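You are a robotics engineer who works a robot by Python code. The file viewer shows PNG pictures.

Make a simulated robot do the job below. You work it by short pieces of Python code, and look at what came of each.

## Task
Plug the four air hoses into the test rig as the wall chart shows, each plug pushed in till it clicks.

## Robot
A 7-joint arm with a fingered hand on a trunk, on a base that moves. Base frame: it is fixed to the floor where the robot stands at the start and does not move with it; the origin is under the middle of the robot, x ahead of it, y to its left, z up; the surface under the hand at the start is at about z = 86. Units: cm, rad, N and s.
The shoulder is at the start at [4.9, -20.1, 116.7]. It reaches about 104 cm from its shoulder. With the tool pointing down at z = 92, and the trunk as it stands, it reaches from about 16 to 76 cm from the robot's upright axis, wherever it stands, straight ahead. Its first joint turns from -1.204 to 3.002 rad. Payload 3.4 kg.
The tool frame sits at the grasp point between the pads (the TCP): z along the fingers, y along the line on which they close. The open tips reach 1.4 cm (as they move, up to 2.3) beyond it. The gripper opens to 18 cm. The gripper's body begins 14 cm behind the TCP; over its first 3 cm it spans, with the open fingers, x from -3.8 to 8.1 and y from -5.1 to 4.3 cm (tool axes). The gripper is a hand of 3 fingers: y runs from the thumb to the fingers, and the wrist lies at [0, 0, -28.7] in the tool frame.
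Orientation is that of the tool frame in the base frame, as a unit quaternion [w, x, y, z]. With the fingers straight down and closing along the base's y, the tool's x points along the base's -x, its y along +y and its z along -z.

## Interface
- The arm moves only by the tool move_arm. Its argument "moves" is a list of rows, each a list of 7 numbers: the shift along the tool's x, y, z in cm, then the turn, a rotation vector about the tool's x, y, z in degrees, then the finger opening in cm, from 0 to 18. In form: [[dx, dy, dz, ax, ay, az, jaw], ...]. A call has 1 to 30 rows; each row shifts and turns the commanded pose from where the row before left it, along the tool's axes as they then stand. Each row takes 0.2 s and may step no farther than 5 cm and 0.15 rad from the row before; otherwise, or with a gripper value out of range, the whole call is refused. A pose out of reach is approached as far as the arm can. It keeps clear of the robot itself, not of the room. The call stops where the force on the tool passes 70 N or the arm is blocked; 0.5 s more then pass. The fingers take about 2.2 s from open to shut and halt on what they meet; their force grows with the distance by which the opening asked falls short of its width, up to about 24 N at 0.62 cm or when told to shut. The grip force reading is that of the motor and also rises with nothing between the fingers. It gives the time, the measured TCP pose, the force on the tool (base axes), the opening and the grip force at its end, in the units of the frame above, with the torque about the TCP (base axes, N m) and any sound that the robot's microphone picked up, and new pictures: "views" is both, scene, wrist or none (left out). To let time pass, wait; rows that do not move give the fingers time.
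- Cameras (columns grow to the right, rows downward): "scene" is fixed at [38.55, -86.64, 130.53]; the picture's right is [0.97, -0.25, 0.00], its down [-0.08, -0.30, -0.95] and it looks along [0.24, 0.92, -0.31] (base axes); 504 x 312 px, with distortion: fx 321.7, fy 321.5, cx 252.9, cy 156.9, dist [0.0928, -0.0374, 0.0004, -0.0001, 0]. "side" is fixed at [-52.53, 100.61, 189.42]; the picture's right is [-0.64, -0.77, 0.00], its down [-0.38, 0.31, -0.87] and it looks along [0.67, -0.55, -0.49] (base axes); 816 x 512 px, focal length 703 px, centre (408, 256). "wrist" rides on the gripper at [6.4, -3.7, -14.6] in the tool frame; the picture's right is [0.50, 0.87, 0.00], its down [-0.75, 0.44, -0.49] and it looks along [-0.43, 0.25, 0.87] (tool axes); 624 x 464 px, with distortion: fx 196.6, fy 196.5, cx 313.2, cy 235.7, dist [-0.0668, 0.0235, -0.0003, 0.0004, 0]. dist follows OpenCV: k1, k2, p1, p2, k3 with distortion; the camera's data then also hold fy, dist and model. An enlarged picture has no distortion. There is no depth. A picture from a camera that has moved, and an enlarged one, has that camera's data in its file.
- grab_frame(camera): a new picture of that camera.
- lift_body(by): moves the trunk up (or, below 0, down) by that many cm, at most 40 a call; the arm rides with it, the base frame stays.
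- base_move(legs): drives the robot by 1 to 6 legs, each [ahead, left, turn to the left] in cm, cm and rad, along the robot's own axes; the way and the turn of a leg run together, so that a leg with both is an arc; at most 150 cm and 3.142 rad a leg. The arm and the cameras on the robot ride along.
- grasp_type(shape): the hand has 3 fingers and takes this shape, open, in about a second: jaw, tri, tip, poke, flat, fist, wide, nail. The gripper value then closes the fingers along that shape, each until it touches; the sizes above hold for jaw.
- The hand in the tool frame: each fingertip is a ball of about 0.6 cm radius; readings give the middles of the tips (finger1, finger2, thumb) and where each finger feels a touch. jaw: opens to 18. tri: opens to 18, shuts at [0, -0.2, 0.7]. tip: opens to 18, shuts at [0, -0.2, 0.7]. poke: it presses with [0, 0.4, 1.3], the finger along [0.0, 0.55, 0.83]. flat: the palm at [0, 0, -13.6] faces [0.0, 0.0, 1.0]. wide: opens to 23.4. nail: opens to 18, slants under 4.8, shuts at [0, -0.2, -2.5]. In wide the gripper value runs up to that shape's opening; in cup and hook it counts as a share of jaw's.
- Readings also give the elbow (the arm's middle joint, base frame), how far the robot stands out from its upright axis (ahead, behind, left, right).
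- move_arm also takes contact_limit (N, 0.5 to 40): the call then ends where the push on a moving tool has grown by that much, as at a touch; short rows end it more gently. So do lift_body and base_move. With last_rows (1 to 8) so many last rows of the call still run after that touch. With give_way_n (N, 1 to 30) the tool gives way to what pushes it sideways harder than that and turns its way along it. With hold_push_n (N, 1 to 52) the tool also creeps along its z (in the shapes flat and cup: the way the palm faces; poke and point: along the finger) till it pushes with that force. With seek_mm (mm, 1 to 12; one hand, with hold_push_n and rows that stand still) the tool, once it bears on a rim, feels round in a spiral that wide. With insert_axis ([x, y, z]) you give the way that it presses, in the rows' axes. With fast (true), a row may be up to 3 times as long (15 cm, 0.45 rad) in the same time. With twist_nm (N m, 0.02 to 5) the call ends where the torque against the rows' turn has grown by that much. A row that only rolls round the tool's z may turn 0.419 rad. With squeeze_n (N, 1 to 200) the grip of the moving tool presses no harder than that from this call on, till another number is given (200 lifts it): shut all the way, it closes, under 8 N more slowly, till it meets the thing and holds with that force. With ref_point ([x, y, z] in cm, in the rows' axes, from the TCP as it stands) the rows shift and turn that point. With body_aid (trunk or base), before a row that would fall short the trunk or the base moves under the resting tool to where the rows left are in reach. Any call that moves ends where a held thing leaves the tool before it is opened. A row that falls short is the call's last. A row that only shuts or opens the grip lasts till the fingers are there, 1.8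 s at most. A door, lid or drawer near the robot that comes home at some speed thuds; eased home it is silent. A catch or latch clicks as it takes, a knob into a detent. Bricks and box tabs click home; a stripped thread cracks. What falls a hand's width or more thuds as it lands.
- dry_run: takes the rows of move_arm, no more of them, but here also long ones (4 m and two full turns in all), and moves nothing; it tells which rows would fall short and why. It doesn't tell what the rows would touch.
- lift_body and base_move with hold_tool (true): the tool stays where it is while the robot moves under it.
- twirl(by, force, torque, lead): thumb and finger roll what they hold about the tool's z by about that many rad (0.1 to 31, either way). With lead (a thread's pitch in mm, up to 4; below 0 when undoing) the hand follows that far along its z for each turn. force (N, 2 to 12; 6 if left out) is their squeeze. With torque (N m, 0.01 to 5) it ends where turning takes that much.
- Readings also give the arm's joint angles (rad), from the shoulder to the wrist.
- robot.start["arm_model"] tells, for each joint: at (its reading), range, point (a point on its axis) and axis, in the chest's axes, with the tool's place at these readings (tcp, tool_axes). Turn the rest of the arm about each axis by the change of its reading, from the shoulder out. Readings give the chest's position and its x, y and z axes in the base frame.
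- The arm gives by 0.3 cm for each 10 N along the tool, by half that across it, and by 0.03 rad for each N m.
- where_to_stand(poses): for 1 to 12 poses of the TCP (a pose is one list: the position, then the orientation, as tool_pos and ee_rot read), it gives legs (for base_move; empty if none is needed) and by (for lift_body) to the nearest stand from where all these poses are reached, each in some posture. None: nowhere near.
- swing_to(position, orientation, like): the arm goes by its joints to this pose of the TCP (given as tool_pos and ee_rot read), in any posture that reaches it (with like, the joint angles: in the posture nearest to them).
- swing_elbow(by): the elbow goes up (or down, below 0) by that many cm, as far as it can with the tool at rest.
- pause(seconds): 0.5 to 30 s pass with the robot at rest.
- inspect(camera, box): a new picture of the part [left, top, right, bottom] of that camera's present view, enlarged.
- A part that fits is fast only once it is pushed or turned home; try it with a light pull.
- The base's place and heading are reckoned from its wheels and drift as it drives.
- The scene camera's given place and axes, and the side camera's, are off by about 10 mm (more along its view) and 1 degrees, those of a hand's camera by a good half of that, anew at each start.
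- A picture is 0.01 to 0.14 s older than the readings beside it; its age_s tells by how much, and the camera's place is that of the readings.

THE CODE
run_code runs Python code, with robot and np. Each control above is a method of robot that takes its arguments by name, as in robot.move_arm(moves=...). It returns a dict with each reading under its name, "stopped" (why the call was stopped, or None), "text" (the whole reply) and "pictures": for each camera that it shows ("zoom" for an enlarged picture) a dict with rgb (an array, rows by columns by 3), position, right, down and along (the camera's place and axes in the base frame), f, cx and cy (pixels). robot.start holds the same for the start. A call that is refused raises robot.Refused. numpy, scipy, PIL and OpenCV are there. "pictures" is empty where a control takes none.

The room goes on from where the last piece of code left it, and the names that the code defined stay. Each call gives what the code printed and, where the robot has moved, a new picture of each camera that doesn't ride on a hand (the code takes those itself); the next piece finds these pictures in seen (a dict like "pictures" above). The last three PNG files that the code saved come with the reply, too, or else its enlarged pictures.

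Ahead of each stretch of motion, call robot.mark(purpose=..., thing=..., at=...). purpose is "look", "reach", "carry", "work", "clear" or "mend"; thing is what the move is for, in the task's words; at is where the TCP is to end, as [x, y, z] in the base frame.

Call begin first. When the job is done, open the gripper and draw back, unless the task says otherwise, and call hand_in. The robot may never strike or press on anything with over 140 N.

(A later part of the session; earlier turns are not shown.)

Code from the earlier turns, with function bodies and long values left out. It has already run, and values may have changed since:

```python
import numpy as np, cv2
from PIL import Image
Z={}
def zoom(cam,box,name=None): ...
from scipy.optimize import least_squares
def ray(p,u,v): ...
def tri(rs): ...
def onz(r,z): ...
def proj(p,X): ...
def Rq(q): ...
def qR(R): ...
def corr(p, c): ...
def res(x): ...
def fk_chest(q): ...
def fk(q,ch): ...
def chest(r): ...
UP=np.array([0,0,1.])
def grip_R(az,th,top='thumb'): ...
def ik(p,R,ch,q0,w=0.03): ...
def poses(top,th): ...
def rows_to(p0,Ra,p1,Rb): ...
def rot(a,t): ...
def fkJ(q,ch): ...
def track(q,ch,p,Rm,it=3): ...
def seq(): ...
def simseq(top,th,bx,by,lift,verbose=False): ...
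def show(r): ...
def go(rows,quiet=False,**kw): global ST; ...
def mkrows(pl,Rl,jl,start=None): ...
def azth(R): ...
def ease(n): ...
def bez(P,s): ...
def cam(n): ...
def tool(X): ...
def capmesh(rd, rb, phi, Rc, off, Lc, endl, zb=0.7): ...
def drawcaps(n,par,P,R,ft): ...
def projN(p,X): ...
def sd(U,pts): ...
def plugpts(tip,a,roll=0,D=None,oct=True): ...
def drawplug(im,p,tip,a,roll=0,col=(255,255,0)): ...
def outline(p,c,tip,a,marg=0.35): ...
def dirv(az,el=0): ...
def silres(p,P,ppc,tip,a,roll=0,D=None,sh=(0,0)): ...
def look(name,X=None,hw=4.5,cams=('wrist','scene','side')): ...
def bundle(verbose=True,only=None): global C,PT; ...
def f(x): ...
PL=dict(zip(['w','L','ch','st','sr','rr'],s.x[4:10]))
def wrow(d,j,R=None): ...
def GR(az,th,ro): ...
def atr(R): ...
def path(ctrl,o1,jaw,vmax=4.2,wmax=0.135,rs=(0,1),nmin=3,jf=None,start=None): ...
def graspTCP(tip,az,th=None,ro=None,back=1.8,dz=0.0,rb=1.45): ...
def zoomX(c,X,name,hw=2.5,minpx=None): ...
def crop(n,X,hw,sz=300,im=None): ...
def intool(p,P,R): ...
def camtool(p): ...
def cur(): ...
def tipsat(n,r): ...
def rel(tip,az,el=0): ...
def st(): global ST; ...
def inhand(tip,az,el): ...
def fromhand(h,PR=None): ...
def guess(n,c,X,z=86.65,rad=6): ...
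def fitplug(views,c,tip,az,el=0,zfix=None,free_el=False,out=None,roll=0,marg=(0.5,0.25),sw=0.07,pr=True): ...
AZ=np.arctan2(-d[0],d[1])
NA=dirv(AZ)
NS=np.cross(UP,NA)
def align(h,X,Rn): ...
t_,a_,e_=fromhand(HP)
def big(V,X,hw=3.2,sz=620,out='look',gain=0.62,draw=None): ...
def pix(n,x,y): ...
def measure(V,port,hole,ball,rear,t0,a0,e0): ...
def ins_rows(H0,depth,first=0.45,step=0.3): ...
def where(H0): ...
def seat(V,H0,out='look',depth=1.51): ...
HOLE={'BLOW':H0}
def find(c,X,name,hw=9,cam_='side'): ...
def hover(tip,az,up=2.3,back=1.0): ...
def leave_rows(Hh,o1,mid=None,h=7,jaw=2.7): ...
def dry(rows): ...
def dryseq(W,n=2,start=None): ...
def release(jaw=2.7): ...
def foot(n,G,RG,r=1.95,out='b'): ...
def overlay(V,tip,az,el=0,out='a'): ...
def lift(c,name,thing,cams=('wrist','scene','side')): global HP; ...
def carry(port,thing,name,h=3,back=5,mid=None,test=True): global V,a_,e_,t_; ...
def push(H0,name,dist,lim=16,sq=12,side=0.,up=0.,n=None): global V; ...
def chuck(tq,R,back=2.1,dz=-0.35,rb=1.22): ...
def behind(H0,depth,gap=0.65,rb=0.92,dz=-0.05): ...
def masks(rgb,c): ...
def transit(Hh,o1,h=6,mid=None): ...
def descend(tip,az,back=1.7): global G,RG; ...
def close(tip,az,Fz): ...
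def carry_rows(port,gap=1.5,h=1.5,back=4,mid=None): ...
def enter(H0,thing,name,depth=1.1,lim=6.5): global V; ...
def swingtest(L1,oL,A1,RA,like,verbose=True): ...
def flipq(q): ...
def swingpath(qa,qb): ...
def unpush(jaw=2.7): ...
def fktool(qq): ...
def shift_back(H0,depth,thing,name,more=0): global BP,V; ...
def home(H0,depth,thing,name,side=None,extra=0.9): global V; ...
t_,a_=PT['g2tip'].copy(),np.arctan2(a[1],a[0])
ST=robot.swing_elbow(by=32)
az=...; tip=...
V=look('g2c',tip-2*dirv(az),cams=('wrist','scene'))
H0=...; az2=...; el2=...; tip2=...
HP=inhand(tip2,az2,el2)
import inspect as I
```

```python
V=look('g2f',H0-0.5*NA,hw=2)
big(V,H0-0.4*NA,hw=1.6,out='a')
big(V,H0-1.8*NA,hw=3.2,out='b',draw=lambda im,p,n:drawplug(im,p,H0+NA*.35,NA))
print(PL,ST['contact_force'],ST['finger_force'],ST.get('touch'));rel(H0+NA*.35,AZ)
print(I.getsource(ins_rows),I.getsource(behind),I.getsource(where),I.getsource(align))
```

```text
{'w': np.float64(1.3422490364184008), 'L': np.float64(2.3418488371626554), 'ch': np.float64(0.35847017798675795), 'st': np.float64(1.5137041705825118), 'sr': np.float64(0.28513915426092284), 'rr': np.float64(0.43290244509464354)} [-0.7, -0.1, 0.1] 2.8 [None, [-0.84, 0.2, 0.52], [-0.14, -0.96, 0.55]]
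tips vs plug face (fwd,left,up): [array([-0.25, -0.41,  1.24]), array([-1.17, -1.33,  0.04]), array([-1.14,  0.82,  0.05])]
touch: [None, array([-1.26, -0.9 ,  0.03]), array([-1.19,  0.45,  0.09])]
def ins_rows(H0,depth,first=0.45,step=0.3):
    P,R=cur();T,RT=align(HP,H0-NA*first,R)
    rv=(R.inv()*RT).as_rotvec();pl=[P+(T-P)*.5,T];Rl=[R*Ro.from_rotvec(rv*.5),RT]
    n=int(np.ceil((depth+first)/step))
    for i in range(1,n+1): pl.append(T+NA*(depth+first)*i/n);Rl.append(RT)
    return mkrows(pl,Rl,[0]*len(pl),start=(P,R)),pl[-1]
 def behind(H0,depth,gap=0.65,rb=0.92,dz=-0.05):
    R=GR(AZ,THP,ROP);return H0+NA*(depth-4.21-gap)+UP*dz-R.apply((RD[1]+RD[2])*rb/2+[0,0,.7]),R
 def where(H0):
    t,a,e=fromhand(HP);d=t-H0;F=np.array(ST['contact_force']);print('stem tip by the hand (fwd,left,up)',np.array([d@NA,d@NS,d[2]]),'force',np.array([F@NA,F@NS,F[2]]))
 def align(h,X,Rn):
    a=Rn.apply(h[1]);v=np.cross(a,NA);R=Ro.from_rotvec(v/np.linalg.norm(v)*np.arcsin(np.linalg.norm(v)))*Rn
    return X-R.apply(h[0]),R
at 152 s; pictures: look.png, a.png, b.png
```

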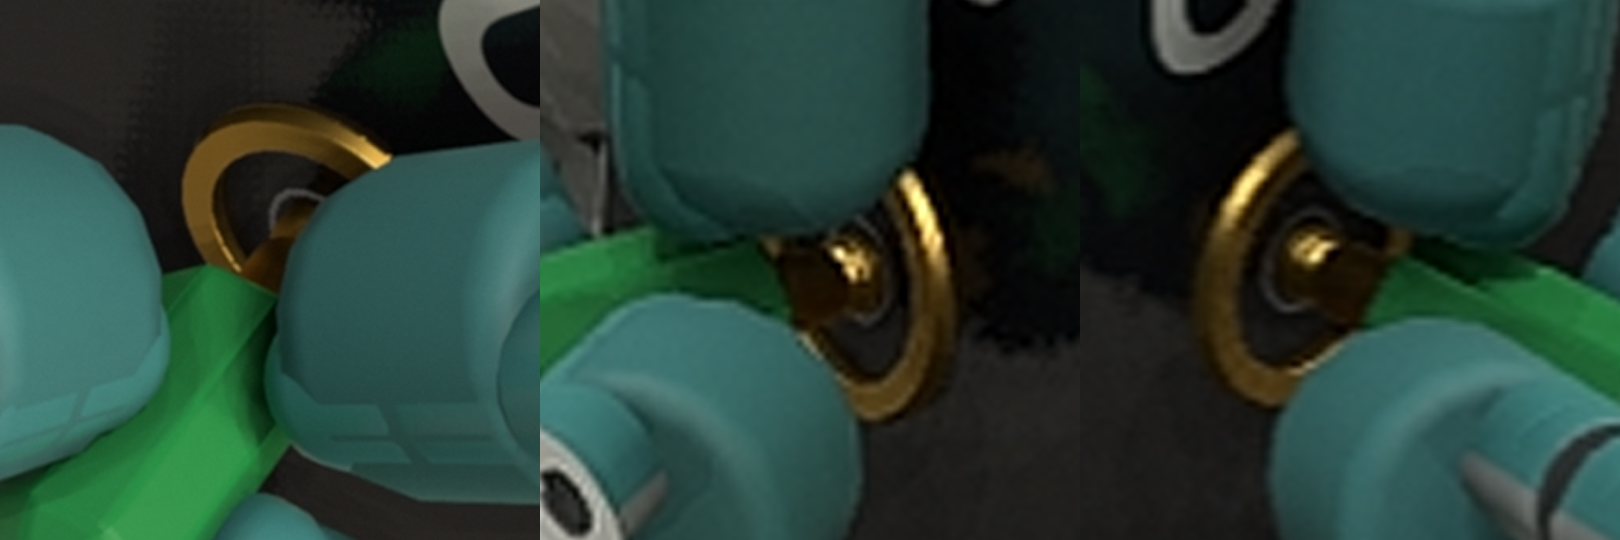

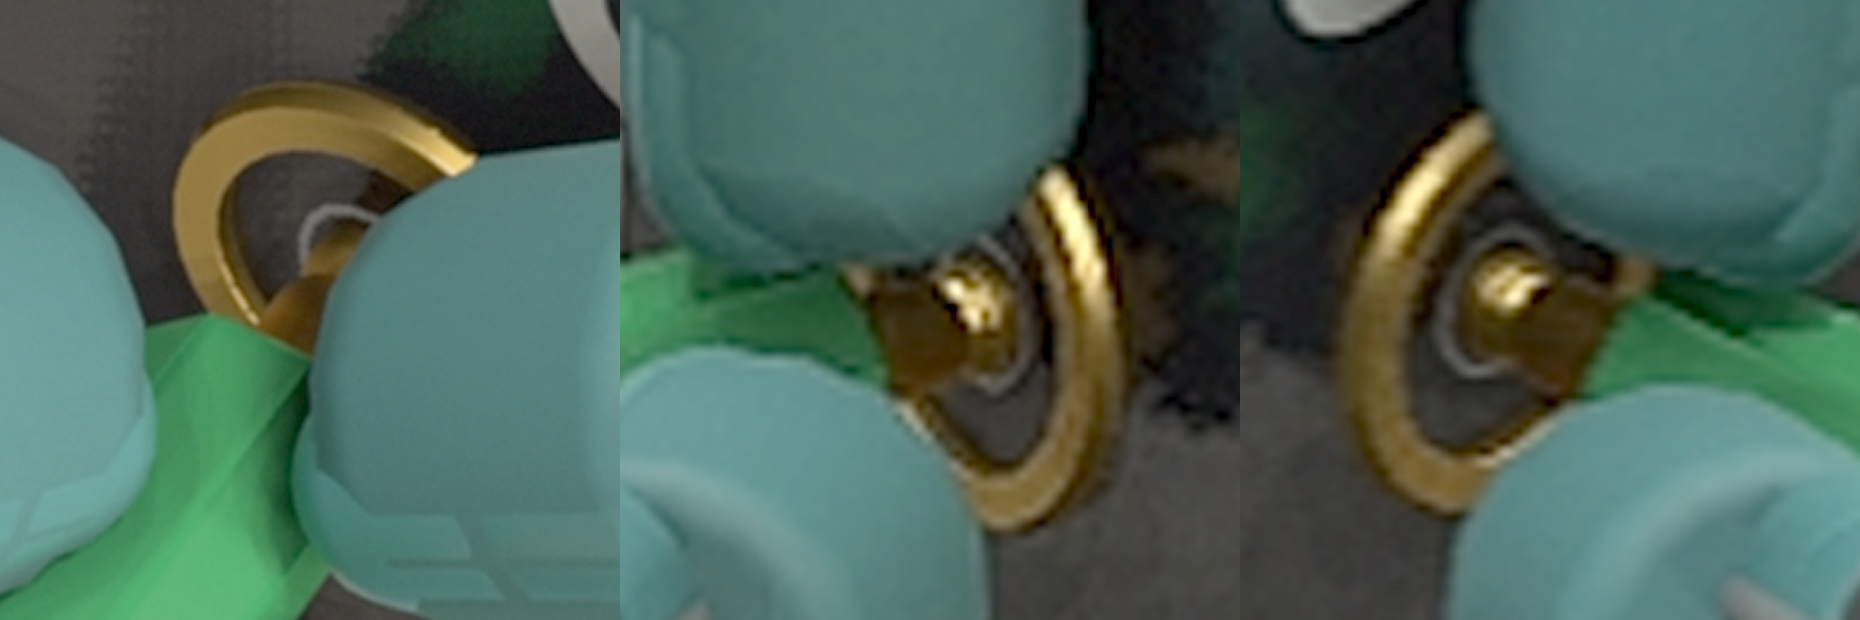

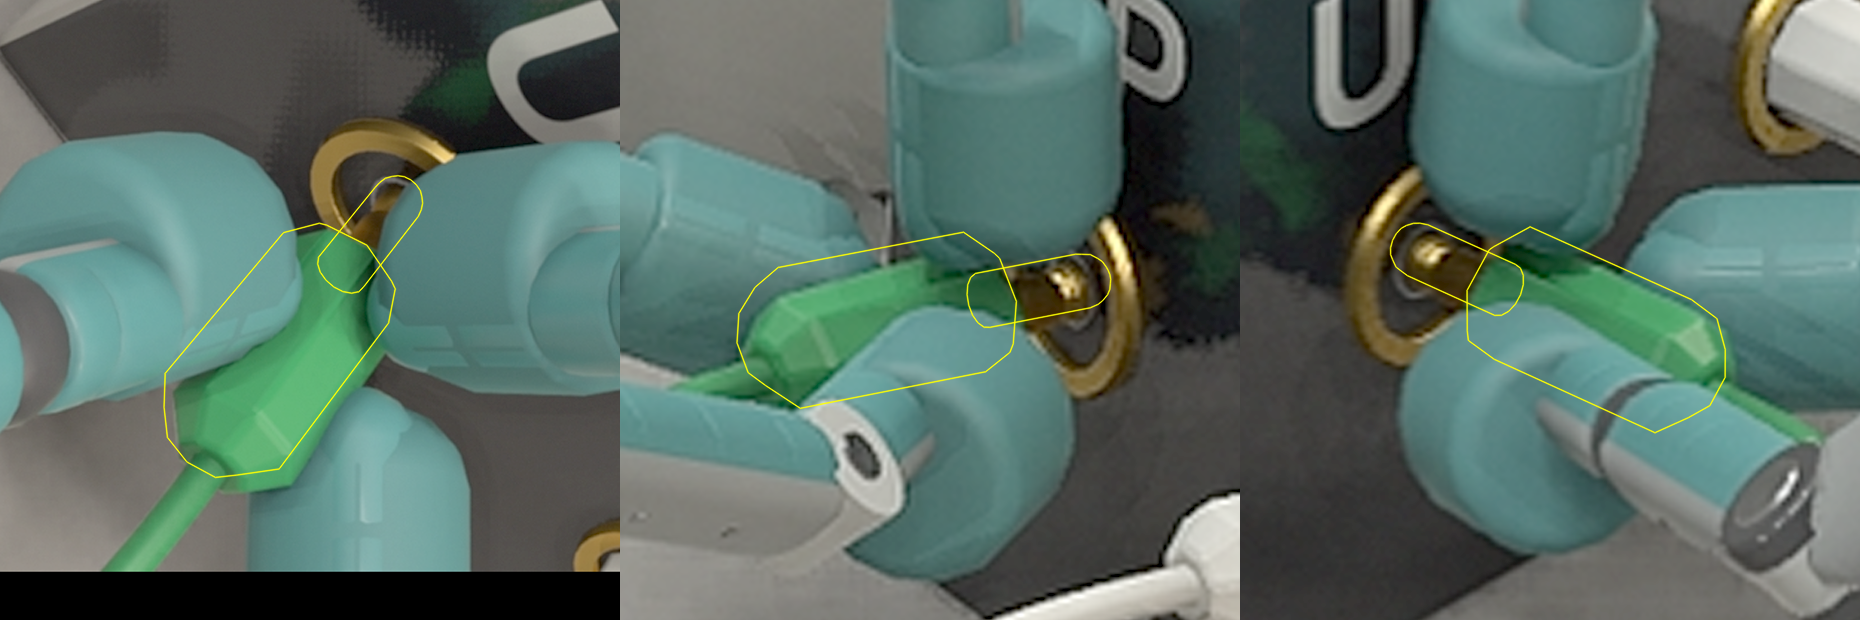

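```python
P,R=cur();robot.mark(purpose='work',thing='push green plug into UP',at=[float(x) for x in P+NS*.22+NA*.5])
r=go([wrow(NS*.2,0,R),wrow([0,0,0],0,R),wrow(NA*.25+NS*.02,0,R),wrow(NA*.25,0,R)],squeeze_n=7,contact_limit=6.5,quiet=True)
print(r['stopped'],r.get('heard'),'gap',r['finger_gap'],r['finger_force'],r['fingertips']);where(H0);rel(H0+NA*.8,AZ)
V=look('g2g',H0-2*NA);big(V,H0-1.6*NA,hw=3.2,draw=lambda im,p,n:drawplug(im,p,H0+NA*.8,NA))
```

```text
None None gap 1.35 7.2 [[0.23, 0.21, 0.46], [-0.65, 0.63, 0.66], [-0.04, -0.95, 0.5]]
stem tip by the hand (fwd,left,up) [ 1.36 -0.03 -0.03] force [-2.59 -0.45  1.5 ]
tips vs plug face (fwd,left,up): [array([-0.85, -0.2 ,  0.88]), array([-1.02, -0.97,  0.28]), array([-1.26,  0.71,  0.23])]
touch: [None, array([-0.82, -0.7 , -0.13]), array([-1.08,  0.41,  0.05])]
at 153 s; pictures: scene, side, look.png
```

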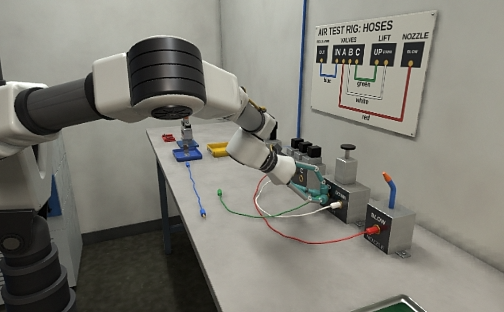

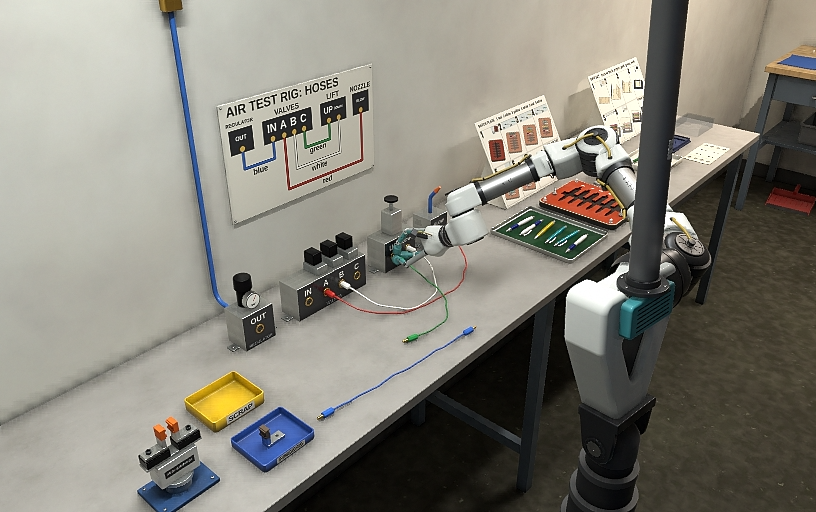

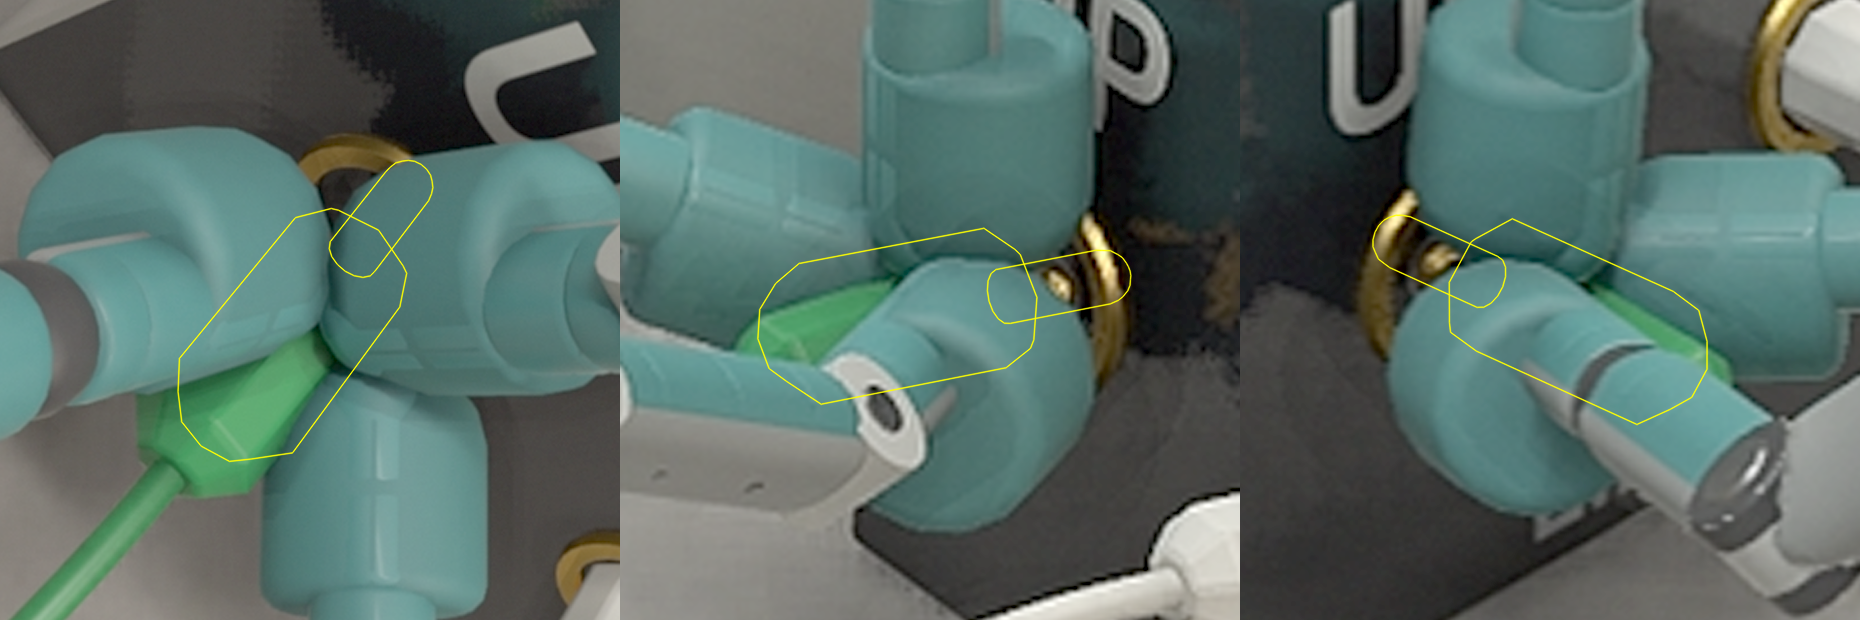

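```python
print([k for k in Z if k.startswith('g2') or k.startswith('w1') or k.startswith('w2')])
V=look('g2h',H0-2*NA,hw=3.5);big(V,H0-2.0*NA,hw=2.6,out='a')
ims=[]
for n in [k for k in Z if k.startswith('g2') and ('scene' in k or 'side' in k)]:
    p=cam(n);u=proj(p,H0)
    if 0<u[0]<p['rgb'].shape[1] and 0<u[1]<p['rgb'].shape[0]: print(n);ims.append(crop(n,H0-.5*NA,1.8,310)[0])
ims=ims[:12]
while len(ims)%6: ims.append(ims[0]*0)
Image.fromarray(np.vstack([np.hstack(ims[i:i+6]) for i in range(0,len(ims),6)])).save('b.png')
```

```text
['w1', 'w1p', 'w1g', 'w1ascene', 'w1aside', 'w1bwrist', 'w1bside', 'w1cwrist', 'w1cside', 'w1dwrist', 'w1dscene', 'w1dside', 'w1ewrist', 'w1escene', 'w1eside', 'w1fwrist', 'w1fscene', 'w1fside', 'w1gwrist', 'w1gscene', 'w1gside', 'w2z', 'w2ascene', 'w2aside', 'w2bwrist', 'w2bscene', 'w2cwrist', 'w2cscene', 'w2dwrist', 'w2dscene', 'w2dside', 'w2ewrist', 'w2escene', 'w2eside', 'w2fwrist', 'w2fscene', 'w2fside', 'w2gwrist', 'w2gscene', 'w2gside', 'g2ascene', 'g2aside', 'g2bwrist', 'g2bscene', 'g2cwrist', 'g2cscene', 'g2dwrist', 'g2dscene', 'g2dside', 'g2ewrist', 'g2escene', 'g2eside', 'g2fwrist', 'g2fscene', 'g2fside', 'g2gwrist', 'g2gscene', 'g2gside']
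g2dscene
g2dside
g2escene
g2eside
g2fscene
g2fside
g2gscene
g2gside
g2hscene
g2hside
at 153 s; pictures: look.png, a.png, b.png
```

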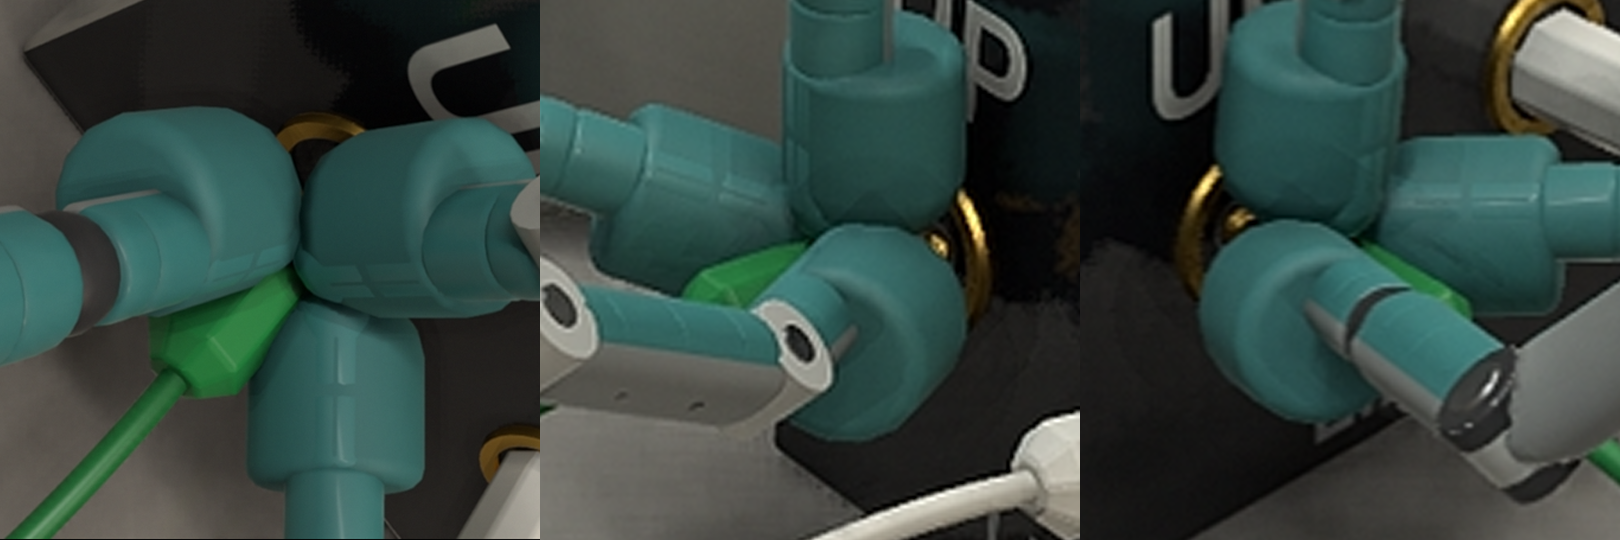

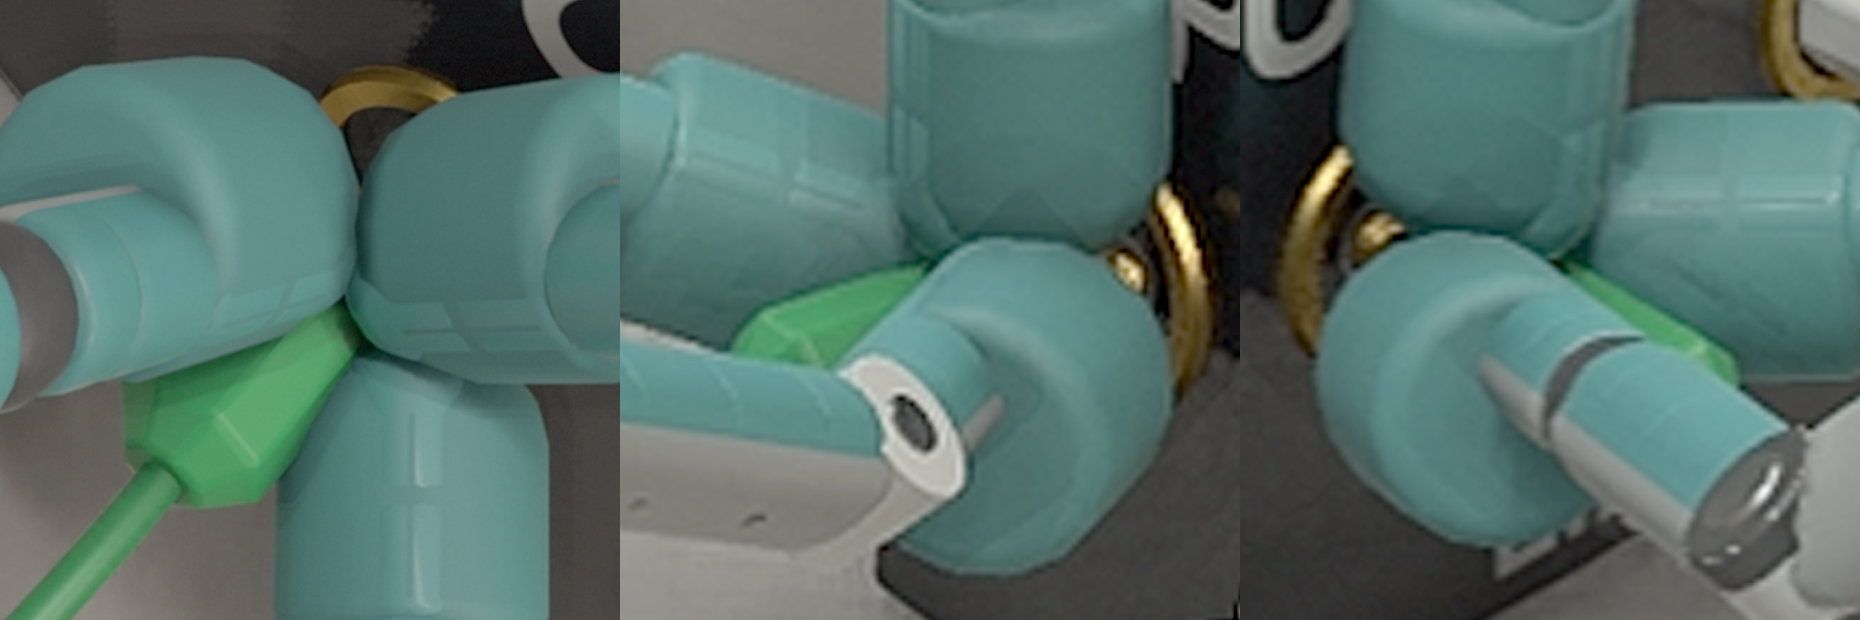

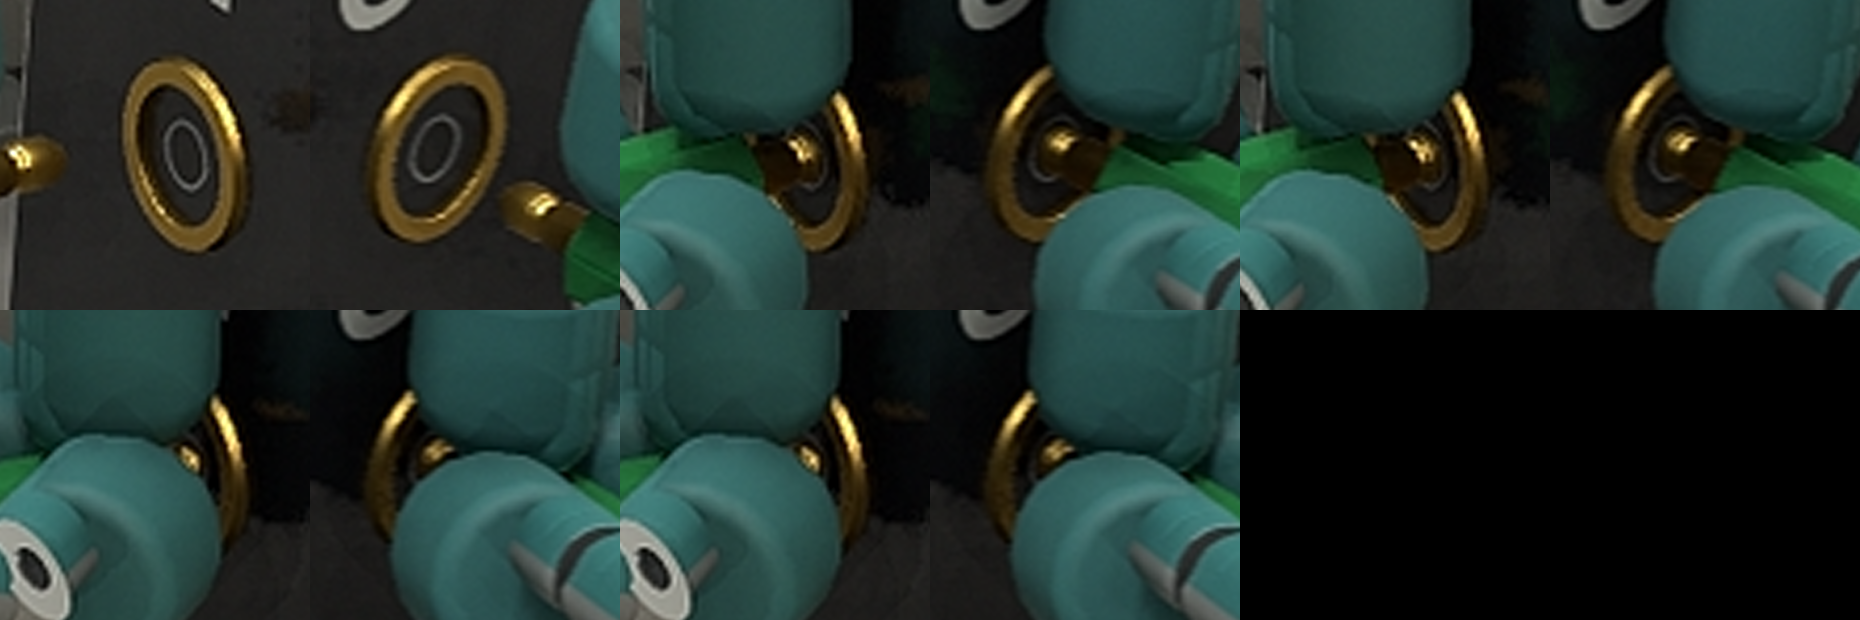

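```python
pts={'g2hwrist':[(124,390),(125,425),(130,462),(190,505),(255,504),(278,475),(300,430)],
     'g2hscene':[(735,345),(748,325),(770,309),(810,296),(860,281),(900,270)],
     'g2hside':[(1600,275),(1640,298),(1690,330),(1725,352),(1738,375)]}
PP={n:np.array([pix(n,*c) for c in L]) for n,L in pts.items()}
ppc={n:Z[n]['f']/((H0-Z[n]['position'])@Z[n]['along']) for n in pts}
def pose(x):
    a=dirv(AZ+x[1],x[2]);return H0+a*x[0]+NS*x[4]+UP*x[5],a
def f(x):
    t,a=pose(x);r=[]
    for n in pts: r+=list(silres(cam(n),PP[n],ppc[n],t,a,x[3],None,np.zeros(2))/.05)
    r+=list((proj(cam('g2hwrist'),t-a*4.21)-pix('g2hwrist',160,477))/ppc['g2hwrist']/.05)
    return np.r_[r,x[4:]/.05,x[3]/.5]
s=least_squares(f,[.4,0,.1,0,0,0]);x=s.x;print(x[0],np.degrees(x[1:4]),x[4:],s.cost)
t,a=pose(x);big(V,H0-2.0*NA,hw=2.6,out='a',draw=lambda im,p,n:drawplug(im,p,t,a,x[3]))
rel(t,AZ+x[1],x[2])
```

```text
0.37553882913232894 [1.57 7.71 1.18] [ 0.01 -0.02] 3.7047782491462424
tips vs plug face (fwd,left,up): [array([-0.29, -0.16,  1.1 ]), array([-0.56, -0.93,  0.53]), array([-0.76,  0.76,  0.51])]
touch: [None, array([-0.41, -0.66,  0.1 ]), array([-0.62,  0.45,  0.31])]
at 153 s; pictures: a.png
```

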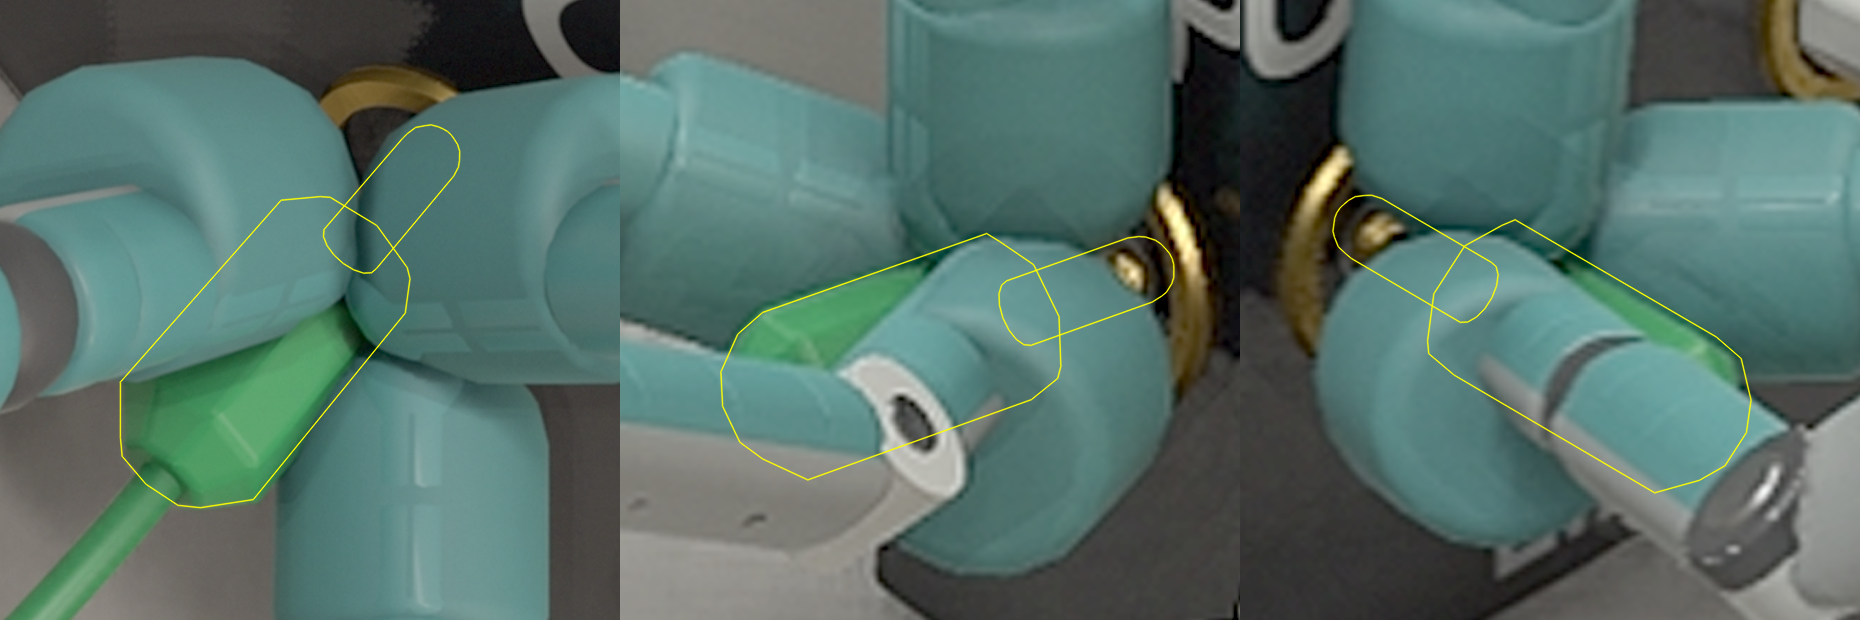

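```python
print(ST['text'][:900])
P,R=cur();robot.mark(purpose='work',thing='push green plug into UP',at=[float(x) for x in P+UP*.22+NA*.3])
r=go([wrow(UP*.22,0,R),wrow(NA*.15,0,R),wrow(NA*.15,0,R)],contact_limit=6.5,quiet=True)
print(r['stopped'],r.get('heard'),'gap',r['finger_gap'],r['finger_force'],r['fingertips']);where(H0);rel(H0+NA*.38,AZ)
V=look('g2i',H0-2*NA,hw=3.5);big(V,H0-2.0*NA,hw=2.6,draw=lambda im,p,n:drawplug(im,p,H0+NA*.8,NA))
```

```text
time_s: 153.2
tool_pos: [78.32, -9.04, 91.53]
ee_rot: [0.075, 0.846, 0.268, 0.455]
contact_force: [-2.5, -0.8, 1.5]
torque: [-0.02, 0.03, -0.03]
finger_gap: 1.35
finger_force: 7.2
shape: jaw
fingertips: [[0.23, 0.21, 0.46], [-0.65, 0.63, 0.66], [-0.04, -0.95, 0.5]]
touch: [-, [-0.72, 0.29, 1.06], [-0.22, -0.7, 0.75]]
joint angles: [2.014, 0.534, -2.155, 1.667, -2.391, 0.756, -0.508]
elbow: [37.69, -37.3, 127.24]
joints allow a turn about the tool's z of: [4.712, -2.967]
trunk travel left (down, up): [-27.7, 26.5]
robot x, y, heading: [0.08, 0.1, 0.001]
stands out: [79.9, 25.5, 23.6, 46.3]
chest position: [3.12, -0.39, 117.07]
chest axes: [[0.9954, 0.0003, -0.0963], [0.0, 1.0, 0.0037], [0.0963, -0.0037, 0.9953]]
None None gap 1.04 6.7 [[0.22, 0.17, 0.35], [-0.65, 0.63, 0.66], [-0.02, -0.78, 0.6]]
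stem tip by the hand (fwd,left,up) [1.67 0.17 0.16] force [-3.96 -0.87  1.2 ]
tips vs plug face (fwd,left,up): [array([-0.22,  0.03,  1.13]), array([-0.29, -0.78,  0.48]), array([-0.4 ,  0.76,  0.45])]
touch: [None, array([-0.1 , -0.67,  0.05]), array([-0.25,  0.54,  0.06])]
at 154 s; pictures: scene, side, look.png
```

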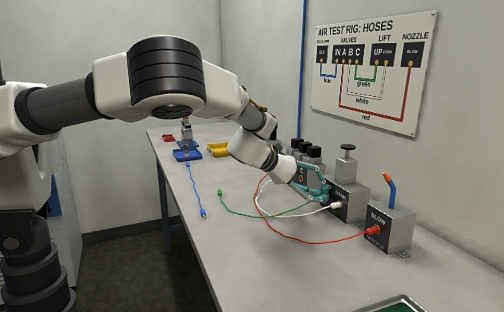

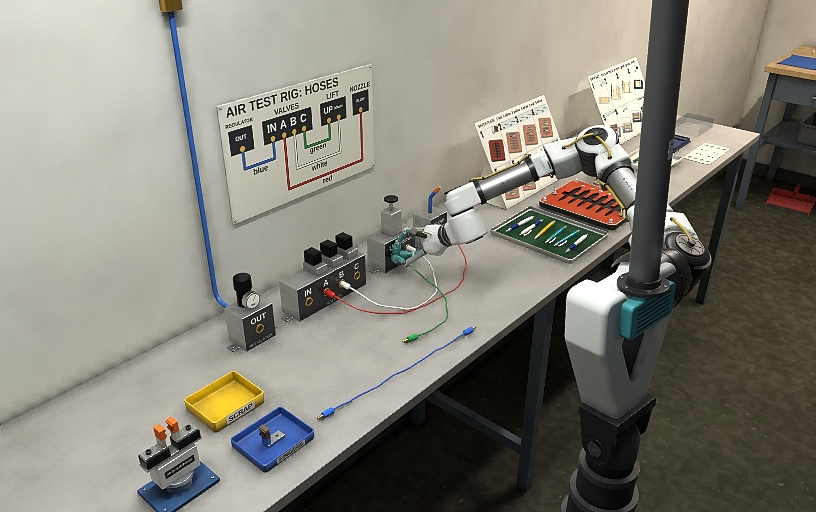

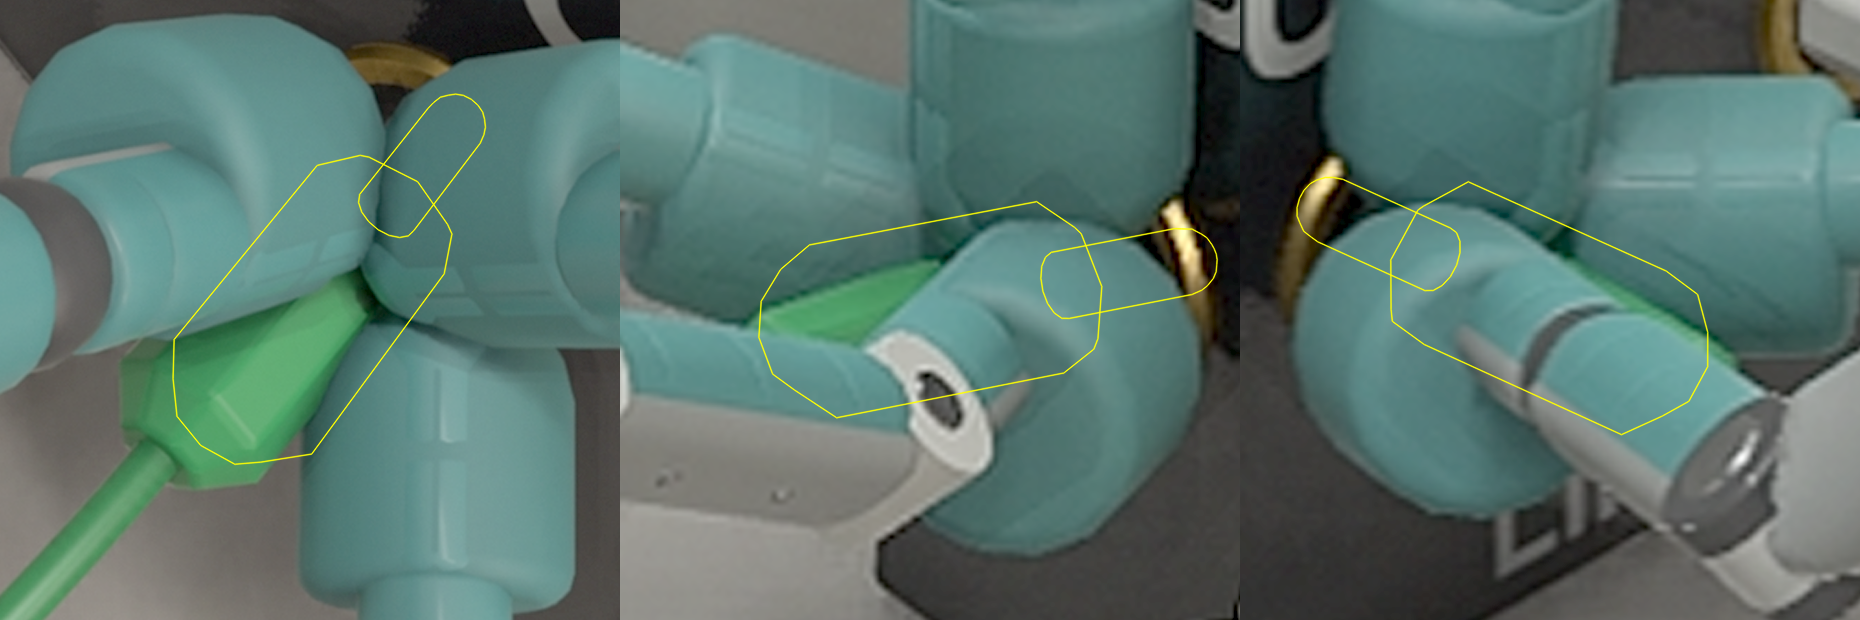

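```python
print(ST['torque'],ST['contact_force'])
def fitclick(pts,rear,x0=(.4,0,.1,0,0,0),free=.05):
    PP={n:np.array([pix(n,*c) for c in L]) for n,L in pts.items()}
    ppc={n:Z[n]['f']/((H0-Z[n]['position'])@Z[n]['along']) for n in pts}
    def f(x):
        t,a=pose(x);r=[]
        for n in pts: r+=list(silres(cam(n),PP[n],ppc[n],t,a,x[3],None,np.zeros(2))/.05)
        for n,c in rear.items(): r+=list((proj(cam(n),t-a*4.21)-pix(n,*c))/ppc[n]/.05)
        return np.r_[r,x[4:]/free,x[3]/.5]
    s=least_squares(f,x0);x=s.x;print('depth',x[0],'yaw,pitch,roll',np.degrees(x[1:4]),'off',x[4:],s.cost);return x
pts={'g2iwrist':[(124,362),(121,400),(126,435),(190,486),(258,484),(282,452),(305,410)],
     'g2iscene':[(755,318),(775,303),(815,291),(860,277),(900,265)],
     'g2iside':[(1600,270),(1640,294),(1690,324),(1725,346),(1736,362)]}
x=fitclick(pts,{'g2iwrist':(155,455)});t,a=pose(x)
big(V,H0-2.0*NA,hw=2.6,out='a',draw=lambda im,p,n:drawplug(im,p,t,a,x[3]));rel(t,AZ+x[1],x[2])
# earlier successful entries for comparison
big(['w2ewrist','w2escene','w2eside'],HOLE['DOWN']-2.0*NA,hw=2.6,out='b',draw=lambda im,p,n:drawplug(im,p,HOLE['DOWN']+NA*.8,NA))
big(['w2fwrist','w2fscene','w2fside'],HOLE['DOWN']-2.0*NA,hw=2.6,out='c',draw=lambda im,p,n:drawplug(im,p,HOLE['DOWN']+NA*.8,NA))
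```

```text
[-0.04, 0.05, -0.01] [-3.8, -1.4, 1.2]
depth 0.4483143275404255 yaw,pitch,roll [-0.04  7.36  7.15] off [-0.01 -0.01] 5.448866221637974
tips vs plug face (fwd,left,up): [array([-0.14,  0.03,  1.3 ]), array([-0.29, -0.77,  0.67]), array([-0.39,  0.77,  0.65])]
touch: [None, array([-0.15, -0.66,  0.21]), array([-0.29,  0.55,  0.24])]
at 154 s; pictures: a.png, b.png, c.png
```

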